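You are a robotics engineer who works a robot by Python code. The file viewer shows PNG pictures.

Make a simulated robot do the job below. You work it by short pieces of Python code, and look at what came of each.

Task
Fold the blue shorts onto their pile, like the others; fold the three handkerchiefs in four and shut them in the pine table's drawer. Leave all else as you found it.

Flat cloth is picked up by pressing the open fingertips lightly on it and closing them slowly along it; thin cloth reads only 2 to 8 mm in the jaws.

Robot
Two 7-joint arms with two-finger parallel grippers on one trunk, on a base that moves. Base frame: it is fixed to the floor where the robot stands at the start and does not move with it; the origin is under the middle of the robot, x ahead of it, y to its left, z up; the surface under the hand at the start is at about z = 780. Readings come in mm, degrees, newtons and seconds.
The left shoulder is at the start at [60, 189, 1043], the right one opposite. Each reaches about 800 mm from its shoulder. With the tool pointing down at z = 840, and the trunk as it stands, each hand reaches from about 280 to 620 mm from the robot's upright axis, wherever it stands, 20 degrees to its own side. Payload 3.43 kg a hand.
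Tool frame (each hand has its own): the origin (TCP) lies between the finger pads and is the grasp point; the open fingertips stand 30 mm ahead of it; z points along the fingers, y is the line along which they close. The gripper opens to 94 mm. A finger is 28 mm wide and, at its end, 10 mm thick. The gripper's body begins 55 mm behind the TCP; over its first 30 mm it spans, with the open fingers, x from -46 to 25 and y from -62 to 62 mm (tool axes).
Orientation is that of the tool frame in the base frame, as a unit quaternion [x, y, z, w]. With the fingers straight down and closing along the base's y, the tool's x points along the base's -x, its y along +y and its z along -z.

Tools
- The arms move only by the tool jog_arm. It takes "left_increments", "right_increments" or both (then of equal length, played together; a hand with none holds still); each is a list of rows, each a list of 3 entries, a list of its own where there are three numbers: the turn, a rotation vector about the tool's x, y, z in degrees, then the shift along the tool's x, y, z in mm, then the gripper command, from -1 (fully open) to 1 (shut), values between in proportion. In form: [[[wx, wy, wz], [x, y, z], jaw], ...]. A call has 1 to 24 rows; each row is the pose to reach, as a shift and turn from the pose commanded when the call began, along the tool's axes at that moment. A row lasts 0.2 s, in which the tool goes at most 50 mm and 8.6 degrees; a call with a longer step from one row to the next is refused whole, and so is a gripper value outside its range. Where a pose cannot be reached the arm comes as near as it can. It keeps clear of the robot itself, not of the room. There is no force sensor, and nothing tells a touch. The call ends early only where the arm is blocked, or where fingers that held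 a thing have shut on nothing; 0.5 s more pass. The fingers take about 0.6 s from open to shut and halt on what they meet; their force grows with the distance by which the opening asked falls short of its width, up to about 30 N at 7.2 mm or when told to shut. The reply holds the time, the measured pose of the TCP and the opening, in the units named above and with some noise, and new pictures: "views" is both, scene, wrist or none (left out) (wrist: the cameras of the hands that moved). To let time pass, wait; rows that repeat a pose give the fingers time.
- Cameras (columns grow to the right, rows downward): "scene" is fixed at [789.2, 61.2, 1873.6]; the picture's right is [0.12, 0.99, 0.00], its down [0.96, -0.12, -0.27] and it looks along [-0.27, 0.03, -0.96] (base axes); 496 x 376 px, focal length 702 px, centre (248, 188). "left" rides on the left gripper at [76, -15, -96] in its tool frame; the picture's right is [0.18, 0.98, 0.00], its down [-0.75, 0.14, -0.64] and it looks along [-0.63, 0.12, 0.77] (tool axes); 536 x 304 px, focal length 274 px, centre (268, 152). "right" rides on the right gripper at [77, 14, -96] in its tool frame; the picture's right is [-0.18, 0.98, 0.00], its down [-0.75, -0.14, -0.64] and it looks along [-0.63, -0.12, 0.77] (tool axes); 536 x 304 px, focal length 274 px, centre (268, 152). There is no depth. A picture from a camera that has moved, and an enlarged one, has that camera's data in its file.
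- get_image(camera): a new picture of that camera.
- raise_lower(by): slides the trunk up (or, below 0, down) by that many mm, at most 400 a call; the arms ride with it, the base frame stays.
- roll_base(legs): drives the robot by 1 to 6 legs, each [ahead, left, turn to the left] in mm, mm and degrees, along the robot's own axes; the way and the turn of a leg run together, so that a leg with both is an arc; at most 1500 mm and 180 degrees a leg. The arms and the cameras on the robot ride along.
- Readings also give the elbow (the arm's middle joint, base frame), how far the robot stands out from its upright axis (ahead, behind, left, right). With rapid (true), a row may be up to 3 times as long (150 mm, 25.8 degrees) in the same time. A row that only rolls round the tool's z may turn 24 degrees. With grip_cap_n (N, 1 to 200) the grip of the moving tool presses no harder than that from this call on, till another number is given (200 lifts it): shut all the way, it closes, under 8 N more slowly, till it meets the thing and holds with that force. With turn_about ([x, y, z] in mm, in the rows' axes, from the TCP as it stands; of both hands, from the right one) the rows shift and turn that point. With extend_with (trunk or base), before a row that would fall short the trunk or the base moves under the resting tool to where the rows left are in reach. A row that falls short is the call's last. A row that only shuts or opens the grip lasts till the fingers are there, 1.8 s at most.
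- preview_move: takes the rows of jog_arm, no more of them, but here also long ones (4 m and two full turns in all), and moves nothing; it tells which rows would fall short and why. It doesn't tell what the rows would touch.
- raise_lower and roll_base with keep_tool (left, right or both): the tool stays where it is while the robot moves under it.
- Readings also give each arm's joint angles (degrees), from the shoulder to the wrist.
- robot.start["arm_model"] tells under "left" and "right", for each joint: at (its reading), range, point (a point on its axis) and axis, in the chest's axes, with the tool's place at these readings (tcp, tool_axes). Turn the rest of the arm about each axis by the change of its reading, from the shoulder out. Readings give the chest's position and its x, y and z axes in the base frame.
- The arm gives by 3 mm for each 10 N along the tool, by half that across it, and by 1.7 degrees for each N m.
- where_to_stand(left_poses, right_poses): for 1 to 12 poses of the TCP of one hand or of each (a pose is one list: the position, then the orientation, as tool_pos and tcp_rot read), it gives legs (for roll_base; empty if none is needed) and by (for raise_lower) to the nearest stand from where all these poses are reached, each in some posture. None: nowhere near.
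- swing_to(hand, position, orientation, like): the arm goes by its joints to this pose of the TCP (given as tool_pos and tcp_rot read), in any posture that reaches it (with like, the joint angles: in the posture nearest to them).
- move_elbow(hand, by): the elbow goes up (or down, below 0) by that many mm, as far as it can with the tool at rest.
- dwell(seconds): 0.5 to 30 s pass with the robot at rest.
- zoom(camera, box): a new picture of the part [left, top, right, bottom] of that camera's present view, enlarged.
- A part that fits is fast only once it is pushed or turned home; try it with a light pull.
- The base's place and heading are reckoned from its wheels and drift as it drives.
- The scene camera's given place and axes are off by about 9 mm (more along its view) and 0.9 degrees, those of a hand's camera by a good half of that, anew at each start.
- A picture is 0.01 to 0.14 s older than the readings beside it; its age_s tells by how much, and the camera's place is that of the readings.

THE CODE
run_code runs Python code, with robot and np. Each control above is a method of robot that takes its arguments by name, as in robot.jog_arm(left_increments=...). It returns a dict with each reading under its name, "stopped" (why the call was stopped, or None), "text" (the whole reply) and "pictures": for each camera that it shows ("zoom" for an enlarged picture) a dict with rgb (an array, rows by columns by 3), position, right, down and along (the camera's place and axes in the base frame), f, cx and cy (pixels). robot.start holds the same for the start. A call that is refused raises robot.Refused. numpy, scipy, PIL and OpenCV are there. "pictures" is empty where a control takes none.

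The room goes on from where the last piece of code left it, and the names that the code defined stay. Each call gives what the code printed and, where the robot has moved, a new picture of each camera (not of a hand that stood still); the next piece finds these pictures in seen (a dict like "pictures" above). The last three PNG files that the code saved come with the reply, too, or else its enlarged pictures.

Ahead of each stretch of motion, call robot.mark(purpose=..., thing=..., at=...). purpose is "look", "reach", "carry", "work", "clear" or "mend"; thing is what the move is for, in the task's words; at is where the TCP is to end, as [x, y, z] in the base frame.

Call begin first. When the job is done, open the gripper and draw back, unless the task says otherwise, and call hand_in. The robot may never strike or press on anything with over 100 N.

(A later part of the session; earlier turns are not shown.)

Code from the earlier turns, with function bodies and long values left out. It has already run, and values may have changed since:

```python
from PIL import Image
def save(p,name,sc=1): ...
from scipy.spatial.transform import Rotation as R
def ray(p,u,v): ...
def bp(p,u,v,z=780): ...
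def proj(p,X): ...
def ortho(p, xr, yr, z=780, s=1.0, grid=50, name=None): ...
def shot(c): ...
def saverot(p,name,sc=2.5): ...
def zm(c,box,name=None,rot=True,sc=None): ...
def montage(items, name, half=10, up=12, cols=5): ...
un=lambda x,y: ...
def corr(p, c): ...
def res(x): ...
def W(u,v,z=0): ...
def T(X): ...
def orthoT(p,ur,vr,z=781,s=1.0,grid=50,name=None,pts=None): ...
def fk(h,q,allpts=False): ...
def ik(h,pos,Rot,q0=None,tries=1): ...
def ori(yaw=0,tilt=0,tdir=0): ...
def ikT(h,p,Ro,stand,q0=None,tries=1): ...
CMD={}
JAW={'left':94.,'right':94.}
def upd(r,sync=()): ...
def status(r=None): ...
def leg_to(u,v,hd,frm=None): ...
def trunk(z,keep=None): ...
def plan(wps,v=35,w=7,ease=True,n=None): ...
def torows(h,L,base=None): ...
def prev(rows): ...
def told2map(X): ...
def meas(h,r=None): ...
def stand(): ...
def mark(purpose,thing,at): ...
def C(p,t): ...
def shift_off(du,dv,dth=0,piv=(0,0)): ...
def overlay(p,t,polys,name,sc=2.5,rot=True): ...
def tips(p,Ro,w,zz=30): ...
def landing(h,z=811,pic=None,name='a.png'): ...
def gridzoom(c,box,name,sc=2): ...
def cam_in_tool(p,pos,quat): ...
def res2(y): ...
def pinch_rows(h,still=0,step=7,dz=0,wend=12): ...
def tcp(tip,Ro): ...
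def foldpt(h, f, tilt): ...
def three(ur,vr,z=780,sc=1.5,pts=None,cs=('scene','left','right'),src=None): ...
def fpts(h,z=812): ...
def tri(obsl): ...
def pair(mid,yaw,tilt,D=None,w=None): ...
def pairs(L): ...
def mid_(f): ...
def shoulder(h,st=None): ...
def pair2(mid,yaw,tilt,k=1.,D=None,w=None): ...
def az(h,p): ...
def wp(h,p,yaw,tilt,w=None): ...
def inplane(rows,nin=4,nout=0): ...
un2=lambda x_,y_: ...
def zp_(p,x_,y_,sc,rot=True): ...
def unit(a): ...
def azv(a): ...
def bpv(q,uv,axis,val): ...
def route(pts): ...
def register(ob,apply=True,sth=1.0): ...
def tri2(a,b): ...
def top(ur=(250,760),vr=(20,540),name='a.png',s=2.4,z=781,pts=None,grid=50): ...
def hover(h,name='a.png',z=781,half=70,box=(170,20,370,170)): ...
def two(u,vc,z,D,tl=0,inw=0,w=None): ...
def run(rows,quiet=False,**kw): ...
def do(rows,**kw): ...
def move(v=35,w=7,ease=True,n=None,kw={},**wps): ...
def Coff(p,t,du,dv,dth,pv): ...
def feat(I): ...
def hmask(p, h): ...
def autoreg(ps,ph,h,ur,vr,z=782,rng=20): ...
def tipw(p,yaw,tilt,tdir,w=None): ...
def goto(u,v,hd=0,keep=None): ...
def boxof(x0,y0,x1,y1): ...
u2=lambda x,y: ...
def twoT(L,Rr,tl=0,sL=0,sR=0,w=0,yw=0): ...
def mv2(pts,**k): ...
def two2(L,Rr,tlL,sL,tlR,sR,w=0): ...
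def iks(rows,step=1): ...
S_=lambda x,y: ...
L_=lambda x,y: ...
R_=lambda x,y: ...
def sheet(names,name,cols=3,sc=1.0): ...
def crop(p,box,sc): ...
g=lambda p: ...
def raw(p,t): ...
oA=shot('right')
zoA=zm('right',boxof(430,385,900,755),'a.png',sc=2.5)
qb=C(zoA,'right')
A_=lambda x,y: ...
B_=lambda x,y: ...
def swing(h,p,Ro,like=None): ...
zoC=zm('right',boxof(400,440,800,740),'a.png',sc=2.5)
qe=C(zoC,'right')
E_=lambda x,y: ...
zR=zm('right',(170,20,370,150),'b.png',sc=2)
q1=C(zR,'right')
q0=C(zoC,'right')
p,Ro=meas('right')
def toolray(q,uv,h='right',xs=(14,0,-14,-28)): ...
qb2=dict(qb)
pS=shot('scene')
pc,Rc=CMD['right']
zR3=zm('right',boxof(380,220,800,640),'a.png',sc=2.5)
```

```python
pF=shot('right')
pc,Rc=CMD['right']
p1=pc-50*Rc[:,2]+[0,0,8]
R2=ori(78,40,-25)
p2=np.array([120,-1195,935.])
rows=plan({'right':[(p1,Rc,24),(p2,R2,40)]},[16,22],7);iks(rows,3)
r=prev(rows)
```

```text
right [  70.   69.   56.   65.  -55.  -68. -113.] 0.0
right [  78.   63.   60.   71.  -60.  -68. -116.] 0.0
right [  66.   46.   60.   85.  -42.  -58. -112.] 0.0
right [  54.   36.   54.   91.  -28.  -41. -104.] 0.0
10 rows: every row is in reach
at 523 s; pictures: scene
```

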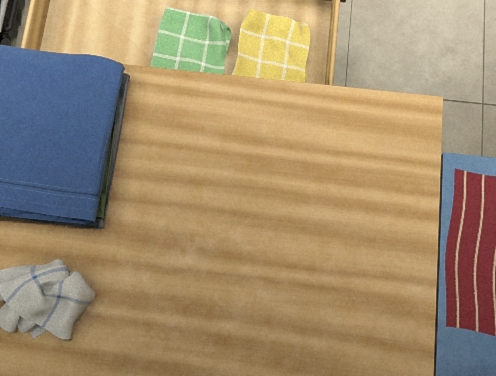

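```python
R2=ori(78,28,-35)
p2=np.array([140,-1195,940.])
mark('mend','orange handkerchief',p2)
rows=plan({'right':[(p1,Rc,24),(p2,R2,50)]},[16,24],7);iks(rows,3);do(rows)
oG=shot('right');saverot(oG,'a.png',2.5)
```

```text
right [  70.   69.   56.   65.  -55.  -68. -113.] 0.0
right [  78.   62.   60.   72.  -60.  -68. -116.] 0.0
right [  64.   44.   60.   87.  -38.  -54. -114.] 0.0
right [  47.   35.   51.   90.  -17.  -26. -109.] 0.0
right [  45.   34.   50.   89.  -13.  -21. -110.] 0.0
11 rows: every row is in reach
t 525.8 stand [-222.7 -722.8   -0.5 1273.4]
left [  96.3 -537.8  998.7] err [-1.8  0.1  0.6] rot err 0.0 w 31.1 q [ -0.4  17.   44.1 115.1   2.6   3.9  -0.8]
right [  140.5 -1194.7   940.8] err [0.5 0.3 0.8] rot err 0.2 w 48.5 q [  45.5   35.3   47.8   90.5  -14.   -21.8 -109.4]
at 526 s; pictures: scene, right, a.png
```

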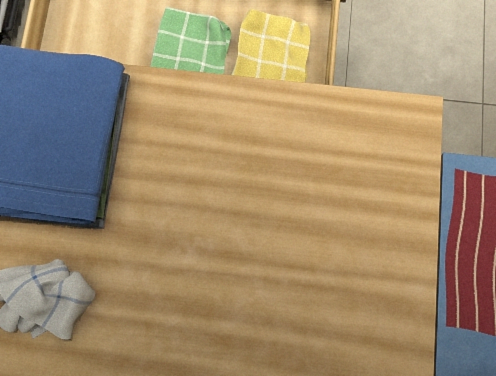

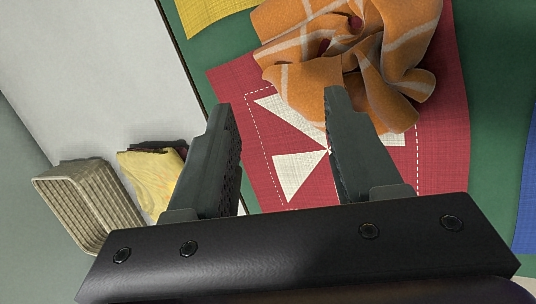

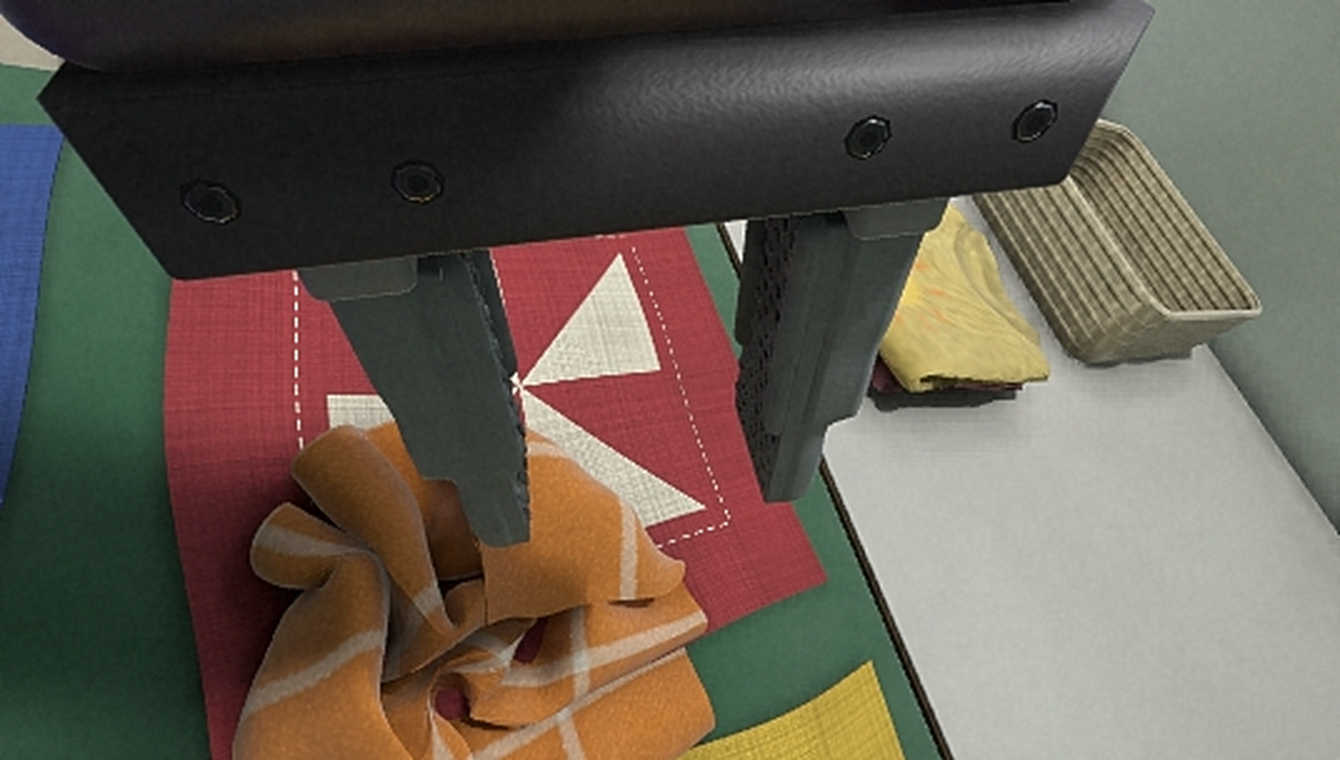

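```python
zG=zm('right',boxof(220,400,740,760),'a.png',sc=2.5)
qG=C(zG,'right')
orthoT(C(oG,'right'),(20,320),(-1330,-1030),z=782,s=3,name='b.png')
orthoT(C(oA,'right'),(20,320),(-1330,-1030),z=782,s=3,name='c.png')
```

```text
at 526 s; pictures: a.png, b.png, c.png
```

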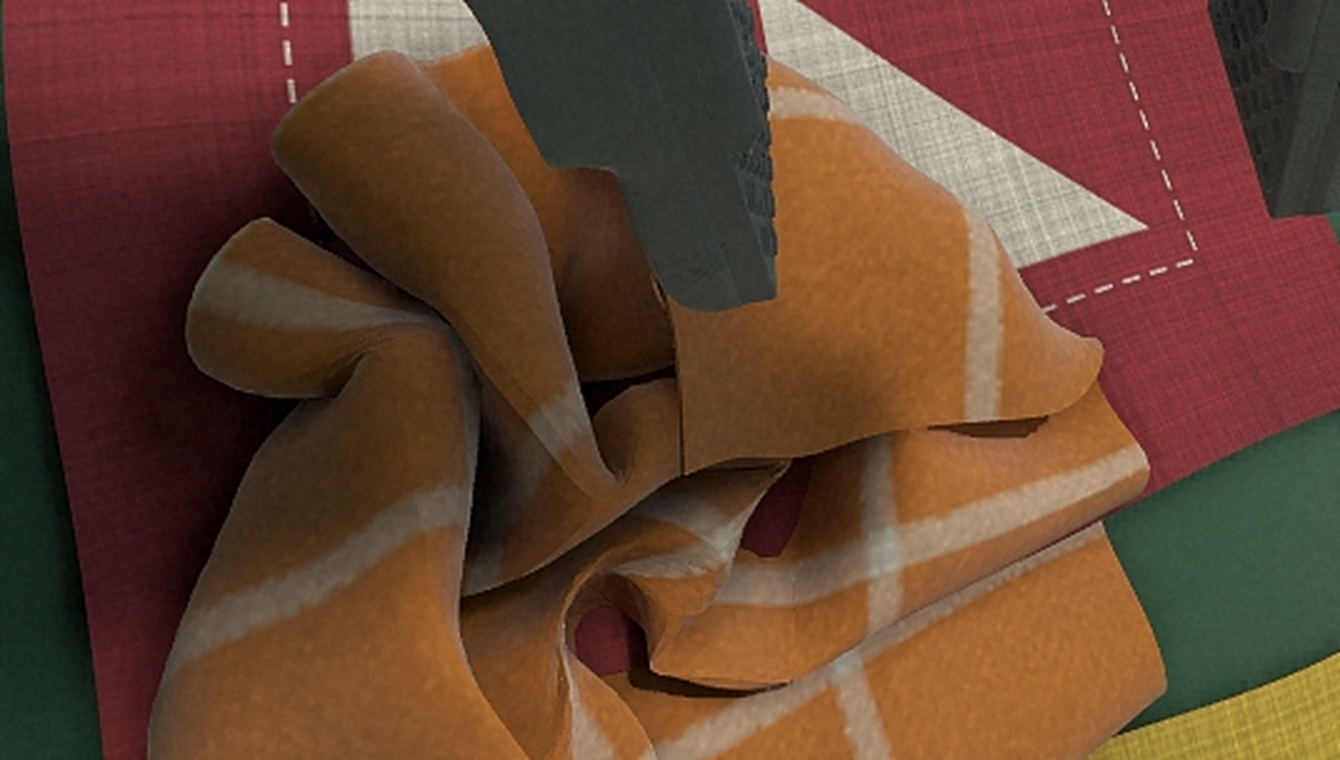

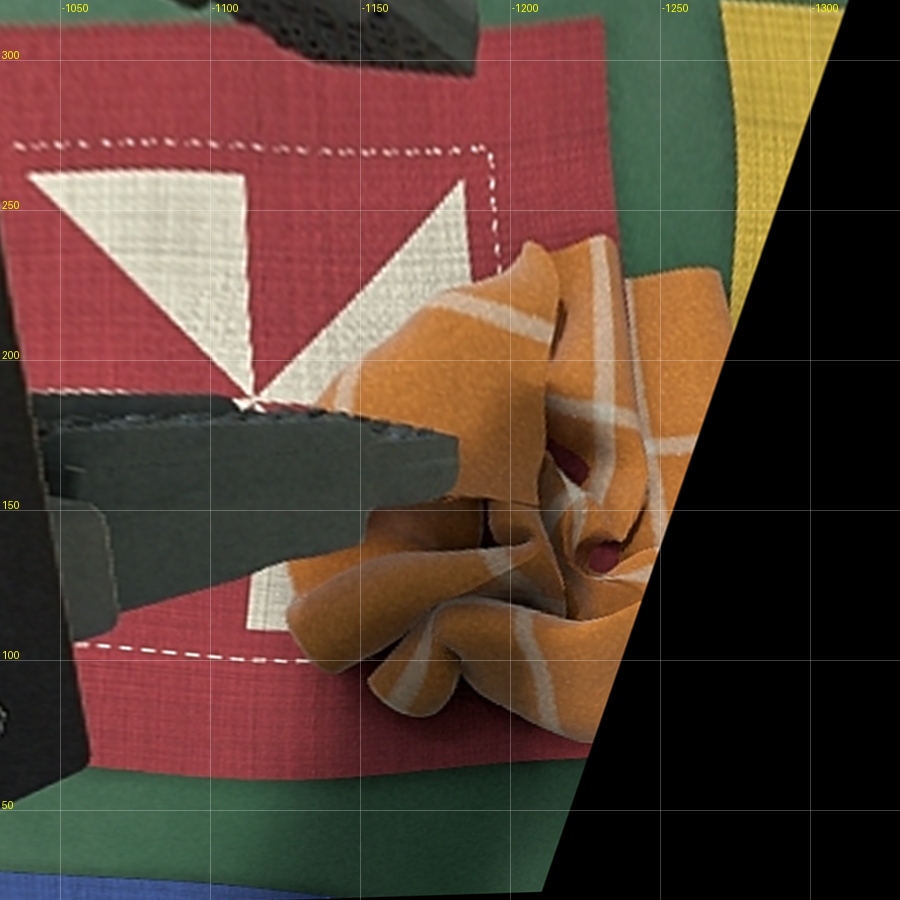

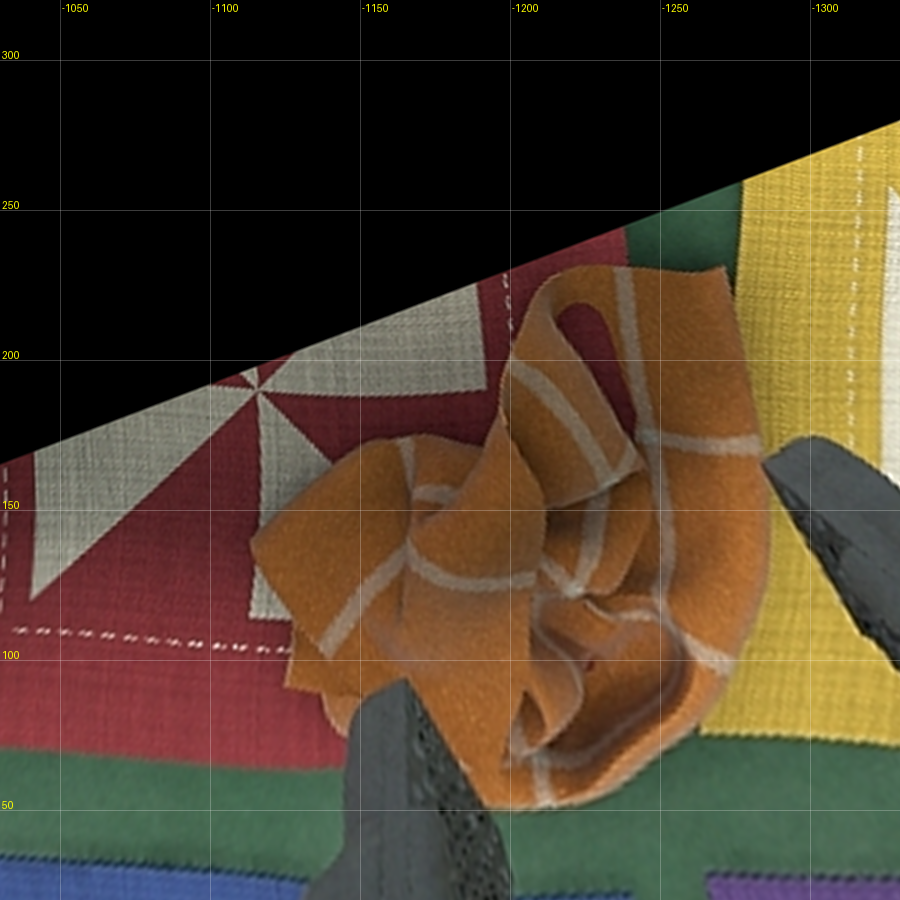

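```python
G_=lambda x,y:zp_(zG,x,y,2.5)
for z in(805,815,825,835):print(z,T(bp(qG,*G_(686,472),z)),T(bp(qG,*G_(983,420),z)),T(bp(qG,*G_(672,320),z)))
oO3=ori(84,48,-6)
tp=np.array([122,-1196,862.])
rows=plan({'right':[(tcp(tp,oO3),oO3,40)]},20,7);iks(rows,3)
mark('reach','orange handkerchief',tcp((150,-1196,820),oO3))
do(rows)
oH2=shot('right');saverot(oH2,'a.png',2.5)
```

```text
805 [  144.8 -1212.1   805. ] [  196.8 -1216.7   805. ] [  147.6 -1188.2   805. ]
815 [  141.8 -1213.4   815. ] [  191.7 -1217.7   815. ] [  144.6 -1190.5   815. ]
825 [  138.9 -1214.7   825. ] [  186.6 -1218.8   825. ] [  141.5 -1192.8   825. ]
835 [  136. -1216.   835.] [  181.4 -1219.9   835. ] [  138.5 -1195.1   835. ]
right [  47.   37.   48.   90.  -20.  -26. -106.] 0.0
right [ 61.  50.  48.  86. -48. -45. -98.] 0.0
right [ 67.  56.  47.  82. -57. -51. -96.] 0.0
6 rows: every row is in reach
t 527.3 stand [-222.7 -722.8   -0.5 1273.4]
left [  96.3 -538.1  998.8] err [-1.9 -0.2  0.7] rot err 0.0 w 31.1 q [ -0.4  17.   44.1 115.    2.7   4.   -0.9]
right [   99.9 -1193.1   882.5] err [0.  0.6 0.4] rot err 0.4 w 40.3 q [ 67.4  55.7  47.8  82.1 -57.4 -51.1 -96.2]
at 527 s; pictures: scene, right, a.png
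```

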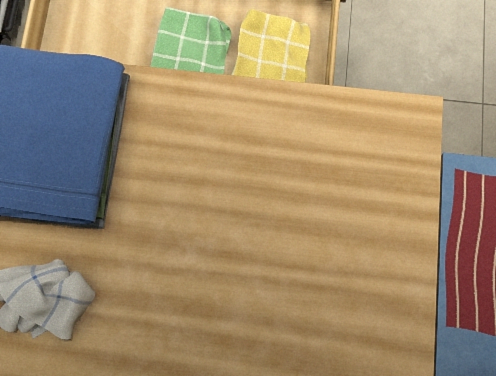

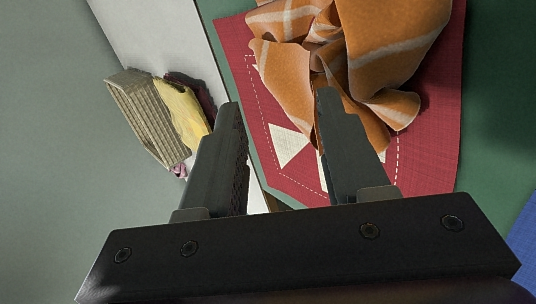

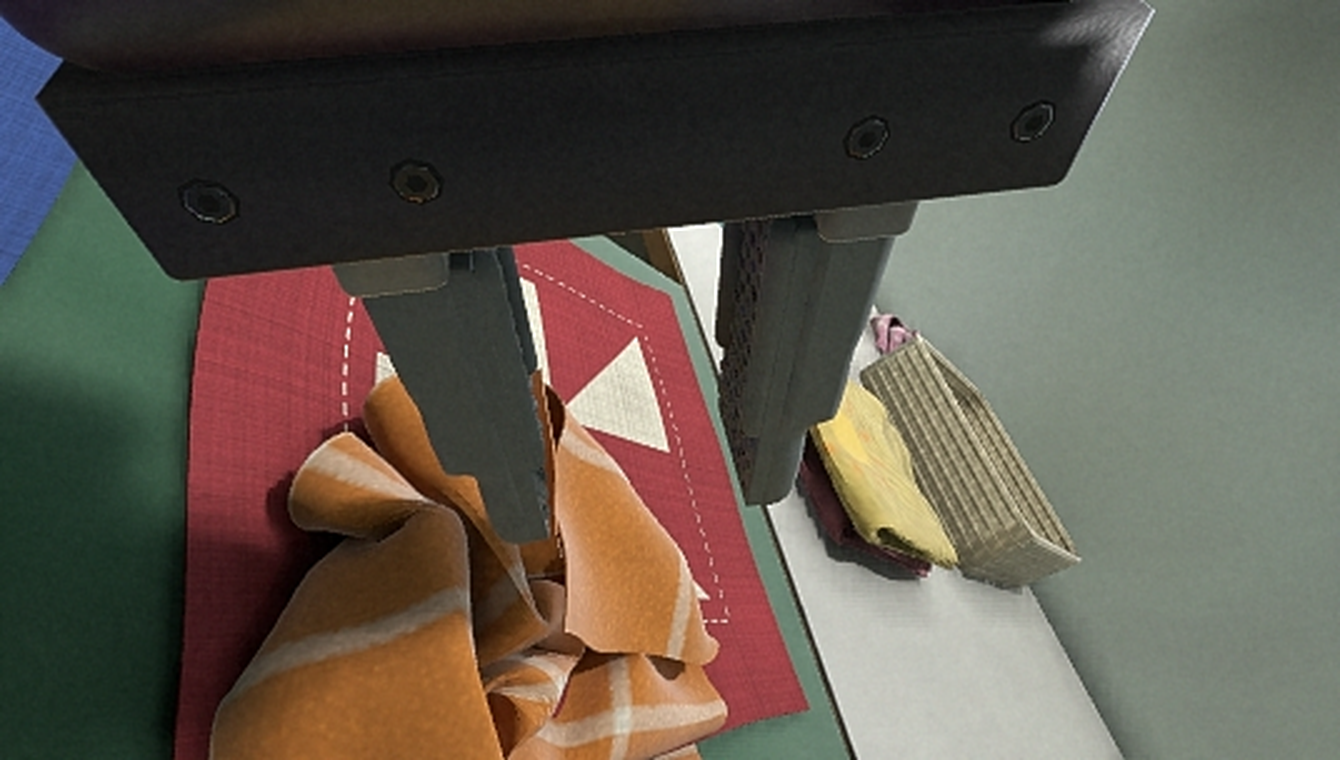

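```python
zH2=zm('right',boxof(400,360,780,760),'a.png',sc=2.5)
Image.open('a.png').point(lambda x:min(255,int(255*(x/255)**0.75*1.05))).save('a.png')
im=Image.fromarray(np.asarray(zG['rgb']).astype('uint8')).rotate(180);im=im.resize((int(im.width*2.5),int(im.height*2.5)),Image.LANCZOS).point(lambda x:min(255,int(255*(x/255)**0.7*1.05)));im.save('b.png')
```

```text
at 527 s; pictures: a.png, b.png
```

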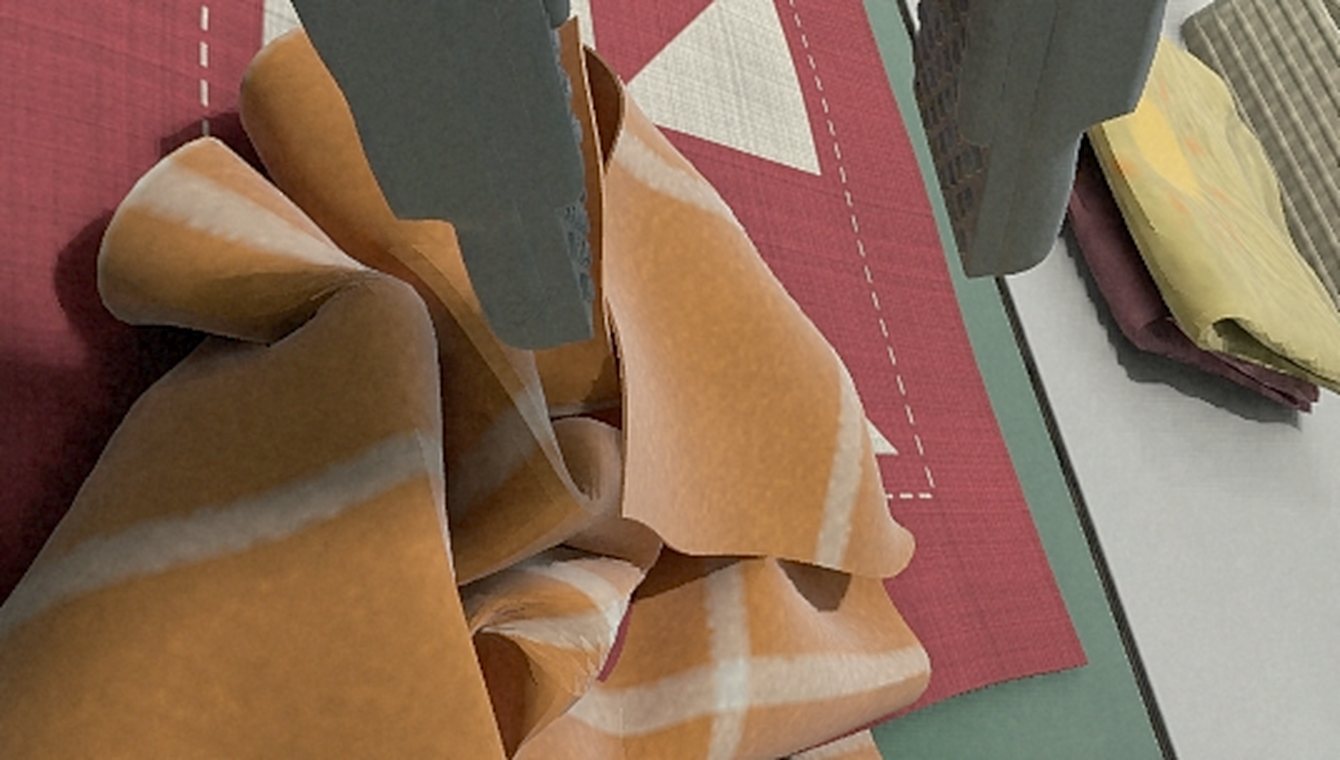

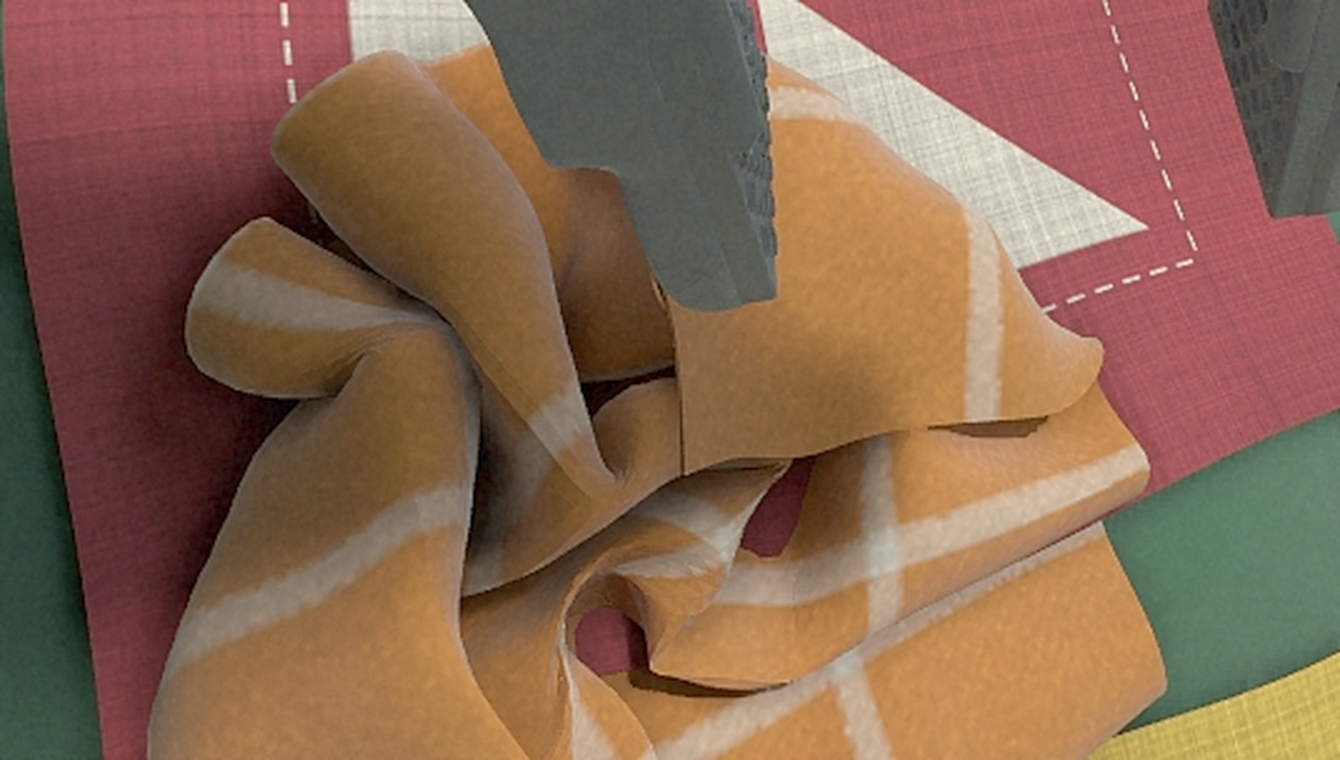

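```python
qH=C(zH2,'right');H_=lambda x,y:zp_(zH2,x,y,2.5)
p,Ro=meas('right')
for nm,a,b in [('O1',(686,472),(622,516)),('line1 hem',(983,420),(828,566)),('tri tip',(1148,229),(897,455)),('quilt dash',(1195,262),(933,494)),('ring',(620,485),(590,500)),('ring top',(640,383),(580,418)),('hollow line',(610,378),(580,408)),('cross',(880,560),(728,685)),('line2',(800,103),(690,190)),('fold line',(560,425),(525,395)),('big fold line',(465,505),(425,455))]:
    X,r=tri([(qG,G_(*a)),(qH,H_(*b))]);print(nm,X,r,'tool',Ro.T@(X-p))
for uv in[(622,430),(612,320),(604,240),(606,165),(625,100),(578,20)]:
    print(uv,[np.round(T(bp(qH,*H_(*uv),z))).tolist() for z in(810,820,830,840)])
```

```text
O1 [  142.8 -1212.5   811.3] [array([0.6, 1. ]), array([-0.5, -1.2])] tool [14.6 23.2 80.9]
line1 hem [  198.8 -1215.7   800.9] [array([0.6, 1. ]), array([-0.5, -1.2])] tool [ 11.6  -6.4 129.5]
tri tip [  262.6 -1183.4   778.5] [array([0.5, 0.7]), array([-0.4, -0.8])] tool [-27.6 -29.5 189.1]
quilt dash [  270.7 -1192.8   779.7] [array([0.9, 1.3]), array([-0.7, -1.4])] tool [-19.2 -36.6 195. ]
ring [  131.4 -1212.9   817.5] [array([0.4, 0.6]), array([-0.3, -0.7])] tool [16.2 26.1 68.3]
ring top [  139.3 -1197.8   809.5] [array([0.2, 0.3]), array([-0.1, -0.3])] tool [ 0.3 27.9 78.3]
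hollow line [  134.  -1198.1   815. ] [array([-1.4, -2. ]), array([1. , 2.5])] tool [ 1.2 27.3 70.7]
cross [  176.2 -1231.9   794.3] [array([1.2, 2.2]), array([-1.1, -2.7])] tool [ 30.2  12.3 118.6]
line2 [  176.7 -1152.6   807.8] [array([3.3, 3.9]), array([-2.3, -4.6])] tool [-48.7   7.8 103.4]
fold line [  124.1 -1200.8   816.9] [array([3.4, 4.4]), array([-2.6, -5.7])] tool [ 5.  32.3 62.4]
big fold line [  110.7 -1208.1   813.1] [array([3.1, 4.2]), array([-2.5, -5.6])] tool [13.7 43.4 55.6]
(622, 430) [[147.0, -1199.0, 810.0], [137.0, -1204.0, 820.0], [126.0, -1209.0, 830.0], [116.0, -1213.0, 840.0]]
(612, 320) [[148.0, -1181.0, 810.0], [138.0, -1188.0, 820.0], [128.0, -1194.0, 830.0], [118.0, -1200.0, 840.0]]
(604, 240) [[149.0, -1167.0, 810.0], [139.0, -1174.0, 820.0], [129.0, -1182.0, 830.0], [119.0, -1189.0, 840.0]]
(606, 165) [[153.0, -1152.0, 810.0], [142.0, -1161.0, 820.0], [132.0, -1169.0, 830.0], [121.0, -1177.0, 840.0]]
(625, 100) [[161.0, -1137.0, 810.0], [150.0, -1146.0, 820.0], [138.0, -1156.0, 830.0], [127.0, -1165.0, 840.0]]
(578, 20) [[152.0, -1122.0, 810.0], [142.0, -1132.0, 820.0], [131.0, -1143.0, 830.0], [121.0, -1154.0, 840.0]]
at 527 s; pictures: none, as the robot has not moved
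```

```python
qc=C(oA,'right')
for nm,a,b in [('flat corner',(1166,692),None)]:
    for z in(783,790,797):print(z,T(bp(qG,*G_(*a),z)),T(bp(qb,*zp_(zoA,188,503,2),z)))
print(tri([(qG,G_(1166,692)),(qb,zp_(zoA,188,503,2))]))
for bu in(-222,-150,-80,0):
  for cz in(1273,):
    st=(bu,-722,0,cz)
    for o,z in[(ori(90),809),(ori(90),900)]:
        a=ikT('right',(208,-1258,z),o,st,q0=[45,35,48,90,-14,-5,-110]);print(bu,z,np.round(a[0]),round(a[1]))
```

```text
783 [  228.7 -1269.9   783. ] [  230.4 -1270.5   783. ]
790 [  224.6 -1269.2   790. ] [  231.4 -1267.9   790. ]
797 [  220.4 -1268.4   797. ] [  232.3 -1265.3   797. ]
(array([  230. , -1270.6,   781.3]), [array([-0.8, -0.9]), array([-1.1, -0.1])])
-222 809 [  43.   92.   10.   38.   -0.   40. -133.] 0
-222 900 [  43.   71.   19.   51.   -0.   39. -133.] 0
-150 809 [  49.   78.   23.   52.   -0.   27. -139.] 0
-150 900 [  49.   59.   29.   63.   -0.   29. -139.] 0
-80 809 [  57.   70.   31.   60.   -0.   18. -147.] 0
-80 900 [  57.   52.   35.   72.   -0.   21. -147.] 0
0 809 [  67.   65.   37.   67.   -0.   11. -157.] 0
0 900 [  67.   46.   40.   79.   -0.   14. -157.] 0
at 527 s; pictures: none, as the robot has not moved
```

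```python
mark('reach','orange handkerchief',(208,-1256,809))
rows=plan({'right':[((150,-1222,905),ori(87,25,-15),34),((208,-1255,850),ori(90),30)]},[24,18],7);iks(rows,3);do(rows)
oI=shot('right');saverot(oI,'a.png',2.5)
zI=hover('right','b.png',z=783,half=60,box=(150,0,390,170))
```

```text
right [ 64.  54.  47.  83. -55. -46. -95.] 0.0
right [ 51.  51.  35.  84. -55. -18. -82.] 0.0
right [  45.   78.   -6.   87. -156.  -14.   23.] 0.0
right [  45.   91.  -12.   72. -164.  -27.   30.] 29.0
10 rows: right hand would fall short: row 8, 9, 10 (row 8: joint 5 at its end (1 is at the shoulder); short by 11.0 mm and 3.0 degrees; another posture of the arm reaches the last pose; with extend_with the robot looks for a place from which the rows are in reach)
Traceback (most recent call last):
  File "code204", line 2, in <module>
    rows=plan({'right':[((150,-1222,905),ori(87,25,-15),34),((208,-1255,850),ori(90),30)]},[24,18],7);iks(rows,3);do(rows)
                                                                                                                  ~~^^^^^^
  File "code87", line 18, in do
    if 'every row' not in r['text']: raise Exception('not in reach')
                                     ^^^^^^^^^^^^^^^^^^^^^^^^^^^^^^^
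Exception: not in reach
at 527 s; pictures: scene
```

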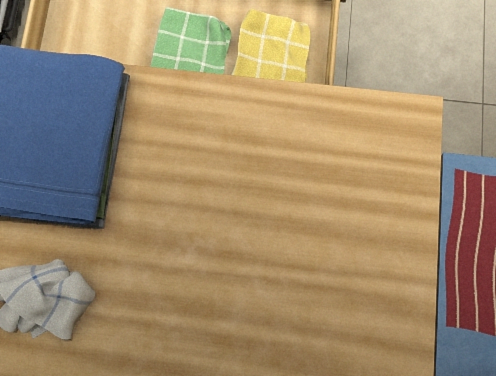

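```python
rows=plan({'right':[((135,-1212,905),ori(87,32,-43),34),((208,-1255,850),ori(90),30)]},[24,18],7)
rows=inplane(rows,nin=5);iks(rows,2);do(rows)
oI=shot('right');saverot(oI,'a.png',2.5)
zI=hover('right','b.png',z=783,half=60,box=(150,0,390,170))
```

```text
right [  62.   51.   51.   84.  -43.  -47. -103.] 0.0
right [  50.   43.   52.   87.  -13.  -38. -120.] 0.0
right [  45.   43.   49.   85.    0.  -30. -132.] 0.0
right [  44.   48.   41.   79.    0.  -10. -132.] 0.0
right [  43.   62.   26.   71.   -0.   10. -132.] 0.0
right [  42.   78.   14.   53.   -0.   32. -133.] 0.0
right [  42.   83.   11.   49.   -0.   37. -133.] 0.0
12 rows: every row is in reach
Traceback (most recent call last):
  File "code205", line 2, in <module>
    rows=inplane(rows,nin=5);iks(rows,2);do(rows)
                                         ~~^^^^^^
  File "code87", line 19, in do
    return run(rows,**kw)
  File "code87", line 5, in run
    r=robot.jog_arm(**{h+'_increments':torows(h,rows[h][i:i+sz]) for h in hs},**kw);upd(r)
Refused: row 2 steps farther than a row can; nothing moved
at 527 s; pictures: scene
```

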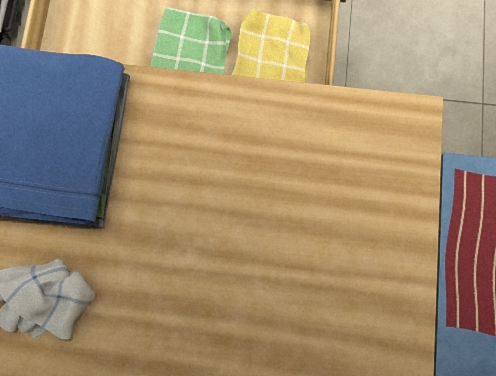

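```python
def fine(rows,lim=8.2):
    hs=list(rows);out={h:[] for h in hs};pv={h:(CMD[h][0],CMD[h][1],JAW[h]) for h in hs}
    for i in range(len(rows[hs[0]])):
        k=max(int(np.ceil(max(np.degrees(R.from_matrix(pv[h][1].T@rows[h][i][1]).magnitude())/lim,np.linalg.norm(pv[h][0]-rows[h][i][0])/49,1e-6))) for h in hs)
        for h in hs:
            a=pv[h];b=rows[h][i];rv=R.from_matrix(a[1].T@b[1]).as_rotvec()
            for j in range(1,k+1):out[h].append((a[0]+(b[0]-a[0])*j/k,a[1]@R.from_rotvec(rv*j/k).as_matrix(),a[2]+(b[2]-a[2])*j/k))
            pv[h]=b
    return out
rows=plan({'right':[((135,-1212,905),ori(87,32,-43),34),((208,-1255,850),ori(90),30)]},[24,18],6)
rows=fine(inplane(rows,nin=8));iks(rows,3);do(rows)
oI=shot('right');saverot(oI,'a.png',2.5)
zI=hover('right','b.png',z=783,half=60,box=(150,0,390,170))
```

```text
right [  63.   52.   50.   84.  -47.  -48. -101.] 0.0
right [  49.   43.   52.   86.  -14.  -36. -120.] 0.0
right [  44.   45.   46.   82.   -0.  -19. -132.] 0.0
right [  43.   59.   32.   65.   -0.   12. -132.] 0.0
right [  42.   81.   16.   44.   -0.   38. -133.] 0.0
13 rows: every row is in reach
t 530.5 stand [-222.7 -722.8   -0.5 1274. ]
left [  96.  -537.8  998.7] err [-2.2  0.1  0.6] rot err 0.0 w 31.1 q [ -0.4  14.9  47.3 113.1   2.2   4.7  -0.5]
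right [  208.4 -1255.    851. ] err [0.4 0.  1. ] rot err 0.3 w 31.4 q [  42.7   90.    -7.3   62.7    0.1   34.4 -132.8]
at 531 s; pictures: scene, right, a.png, b.png
```

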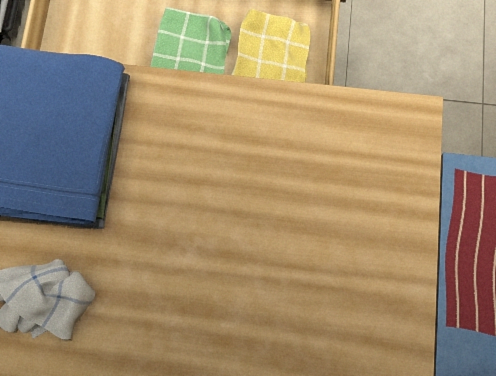

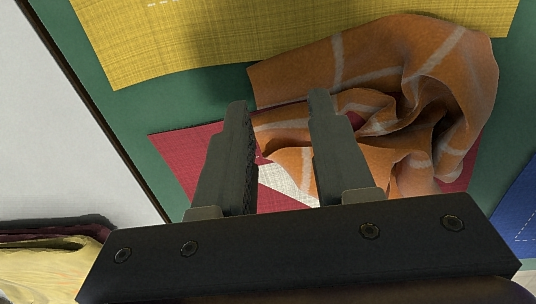

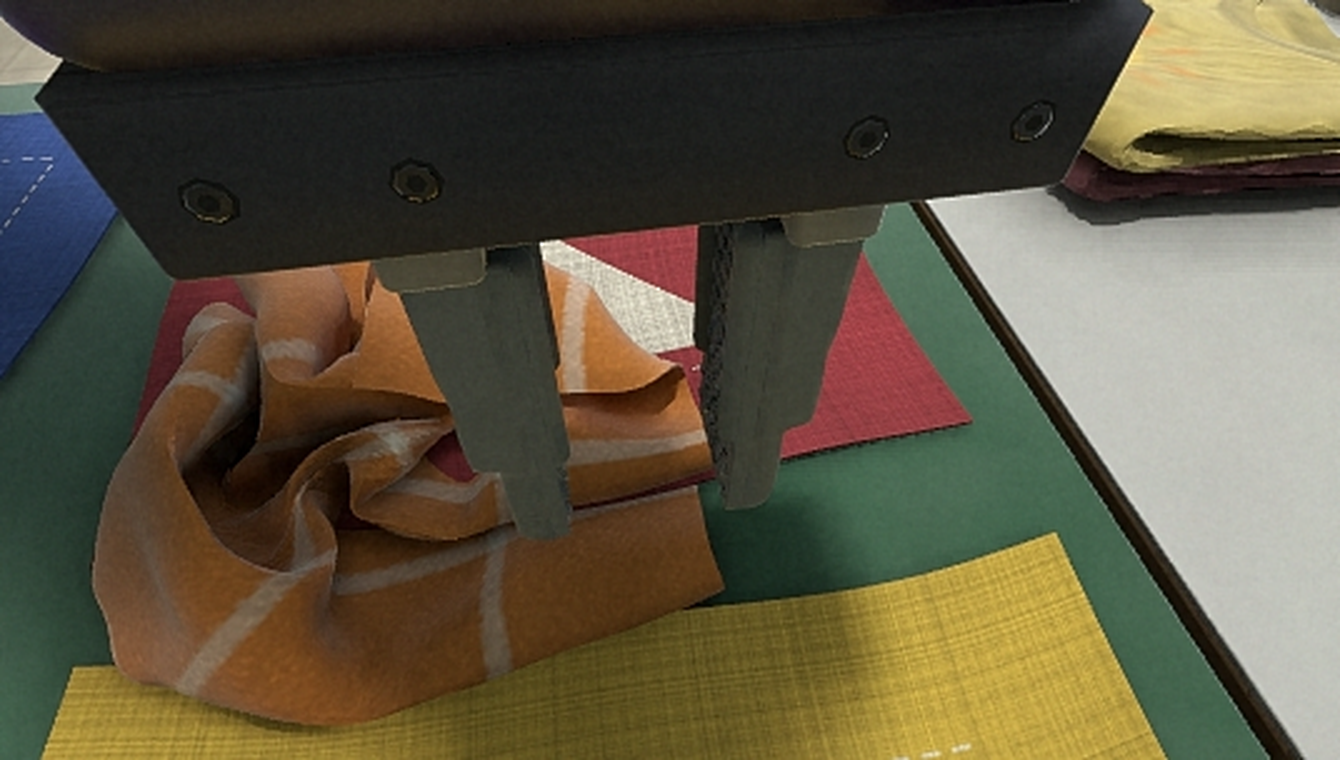

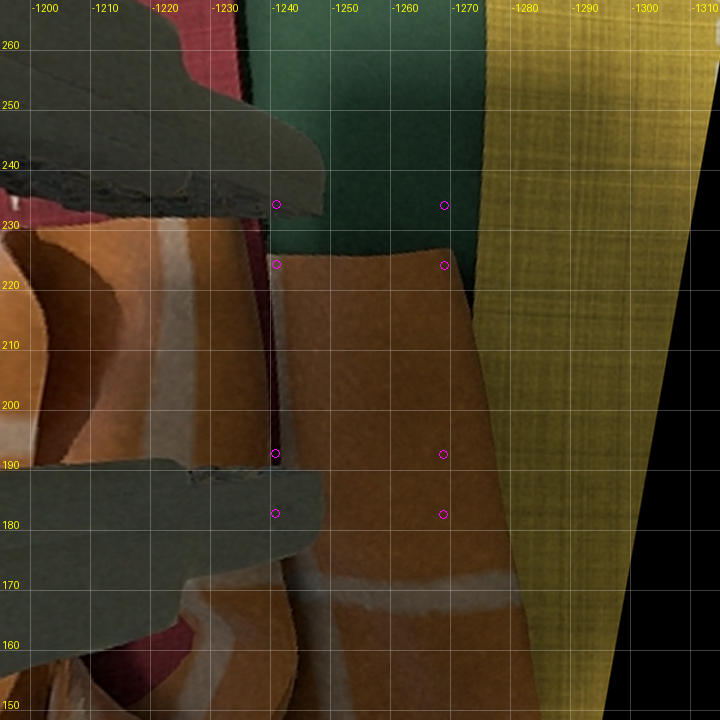

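```python
oP=ori(92)
mark('reach','orange handkerchief',(204,-1257,808.5))
move(v=[16,6],right=[((204,-1257,822),oP,29),((204,-1257,808.5),oP,29)])
zJ=zm('right',(190,30,370,150),'a.png',sc=2)
```

```text
6 rows: every row is in reach
t 532.0 stand [-222.7 -722.8   -0.5 1274.1]
left [  96.  -537.7  998.7] err [-2.2  0.2  0.6] rot err 0.0 w 31.1 q [ -0.4  15.   47.2 113.1   2.1   4.8  -0.3]
right [  204.4 -1257.    810.9] err [0.4 0.  2.4] rot err 0.6 w 28.5 q [  43.3   98.1   -7.7   53.8    0.7   35.6 -135.8]
at 532 s; pictures: scene, right, a.png
```

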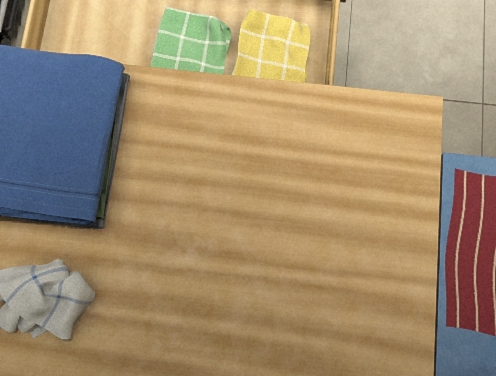

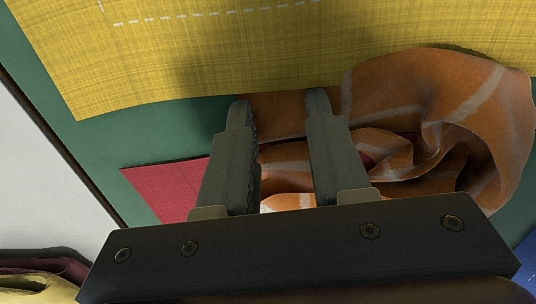

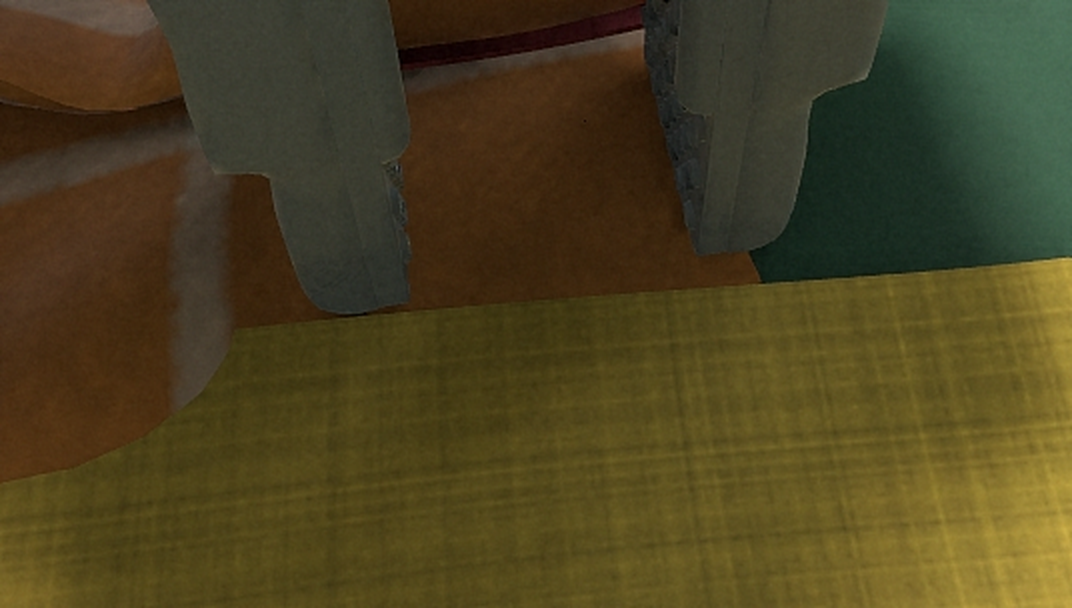

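```python
run({'right':pinch_rows('right',step=6)})
zK=zm('right',(190,30,370,150),'a.png',sc=2)
Image.open('a.png').point(lambda x:min(255,int(255*(x/255)**0.7*1.05))).save('a.png')
```

```text
t 538.2 stand [-222.7 -722.8   -0.5 1274. ]
left [  96.2 -537.7  998.7] err [-2.   0.2  0.6] rot err 0.0 w 31.1 q [ -0.4  15.   47.2 113.1   2.1   4.8  -0.3]
right [  204.8 -1257.4   810.9] err [ 0.8 -0.4  2.4] rot err 0.4 w 1.5 q [  43.2   98.2   -7.7   53.6    0.4   35.8 -135.6]
at 538 s; pictures: scene, right, a.png
```

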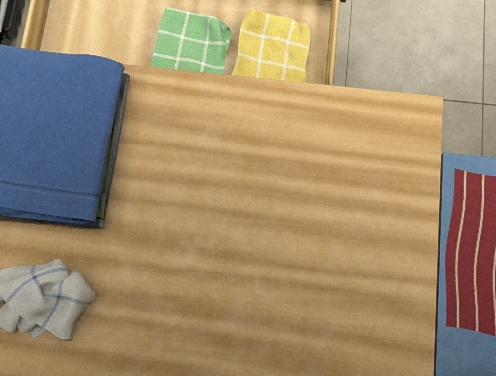

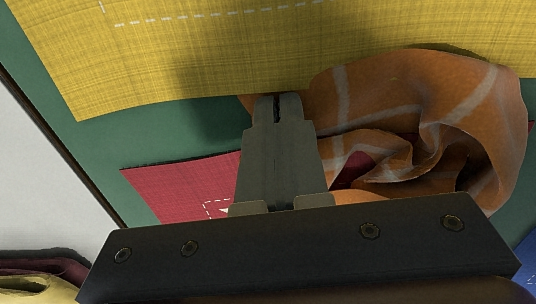

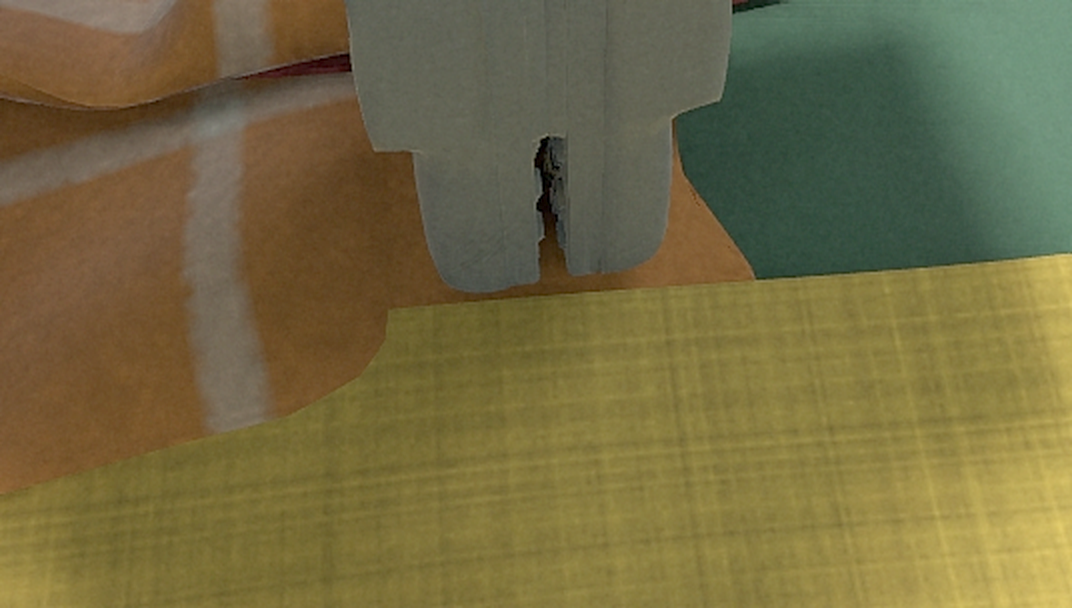

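```python
mark('mend','orange handkerchief',(206,-1257,808))
oP2=ori(92,3,182)
move(v=[8,5,5],right=[((205,-1257,819),oP,0),((208,-1257,819),oP2,48),((208,-1257,808),oP2,48)])
zK=zm('right',(160,30,400,160),'a.png',sc=2)
Image.open('a.png').point(lambda x:min(255,int(255*(x/255)**0.7*1.05))).save('a.png')
```

```text
7 rows: every row is in reach
t 539.9 stand [-222.7 -722.8   -0.5 1274.2]
left [  95.8 -537.4  998.8] err [-2.3  0.5  0.7] rot err 0.1 w 31.1 q [ -0.4  15.   47.2 113.1   2.1   4.7  -0.3]
right [  207.8 -1257.4   810.5] err [-0.2 -0.4  2.5] rot err 0.5 w 48.1 q [  42.1  101.3   -9.1   48.1   -2.8   41.5 -132. ]
at 540 s; pictures: scene, right, a.png
```

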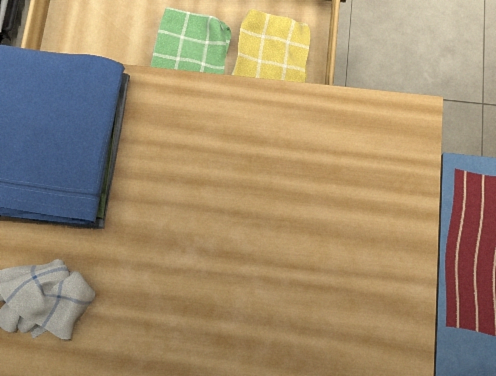

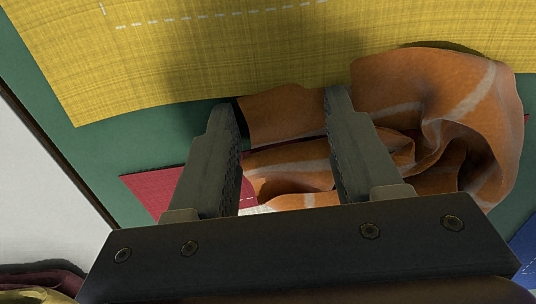

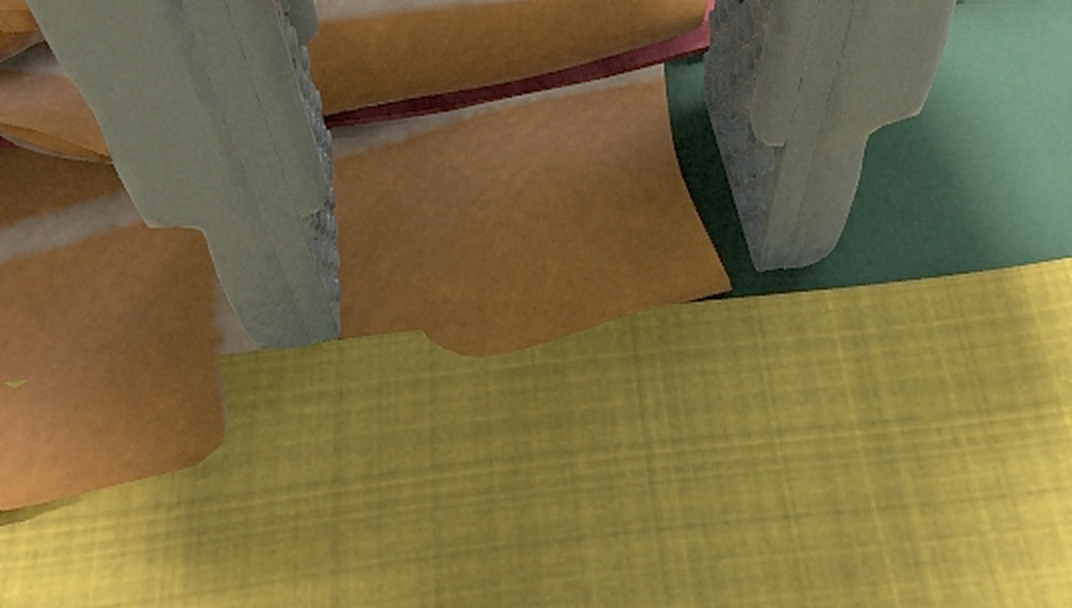

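```python
rr=pinch_rows('right',still=0.6,step=7)
run({'right':rr[:3]},quiet=True)
zK=zm('right',(160,30,400,160),'a.png',sc=2)
Image.open('a.png').point(lambda x:min(255,int(255*(x/255)**0.7*1.05))).save('a.png');status()
```

```text
t 540.8 stand [-222.7 -722.8   -0.5 1274.2]
left [  96.2 -537.5  998.6] err [-2.   0.4  0.5] rot err 0.0 w 31.1 q [ -0.4  15.   47.2 113.1   2.1   4.7  -0.3]
right [  204.1 -1257.3   809.8] err [ 1.5 -0.1  1.8] rot err 0.6 w 28.1 q [  42.5  100.    -8.3   50.2   -2.8   39.7 -132.4]
at 541 s; pictures: scene, right, a.png
```

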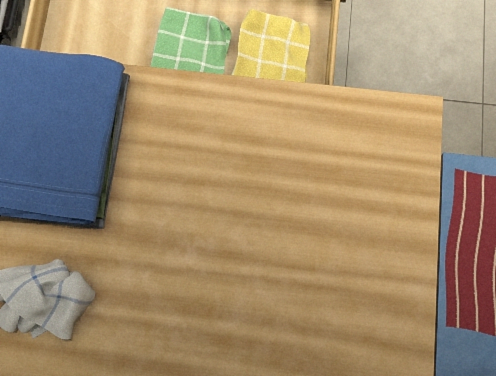

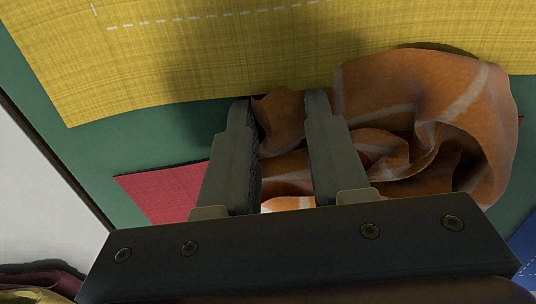

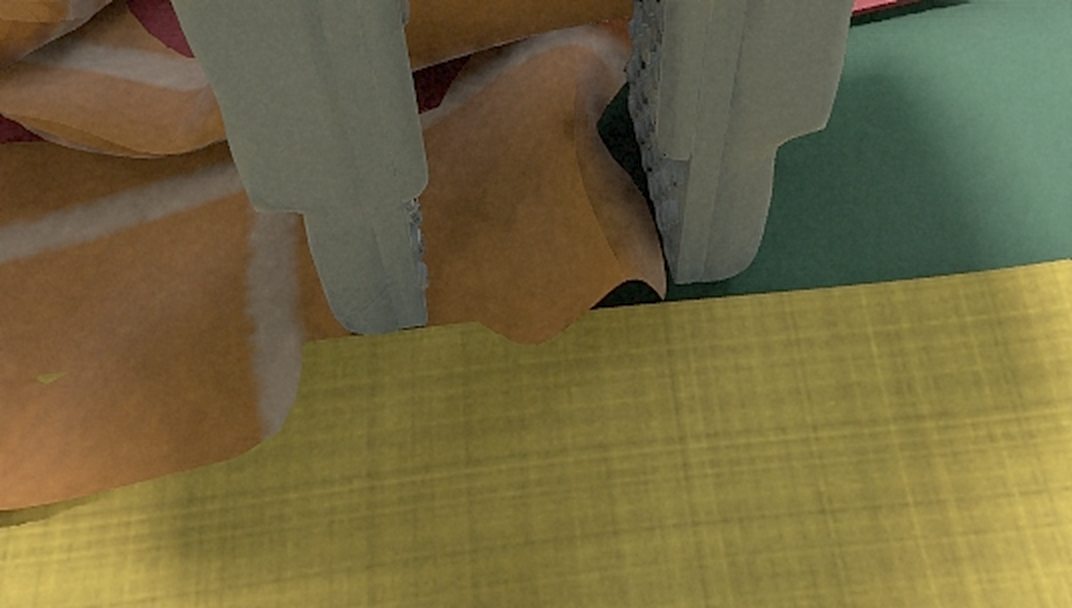

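```python
run({'right':rr[3:]},quiet=True)
zK=zm('right',(160,30,400,160),'a.png',sc=2)
Image.open('a.png').point(lambda x:min(255,int(255*(x/255)**0.7*1.05))).save('a.png');status()
```

```text
t 542.1 stand [-222.7 -722.8   -0.5 1274.2]
left [  96.1 -537.7  998.7] err [-2.1  0.3  0.6] rot err 0.0 w 31.1 q [ -0.4  15.   47.2 113.1   2.1   4.8  -0.3]
right [  196.3 -1258.1   810.3] err [ 1.2 -0.7  2.3] rot err 0.5 w 3.0 q [  43.1   98.4   -7.5   52.8   -3.2   37.9 -132.6]
at 542 s; pictures: scene, right, a.png
```

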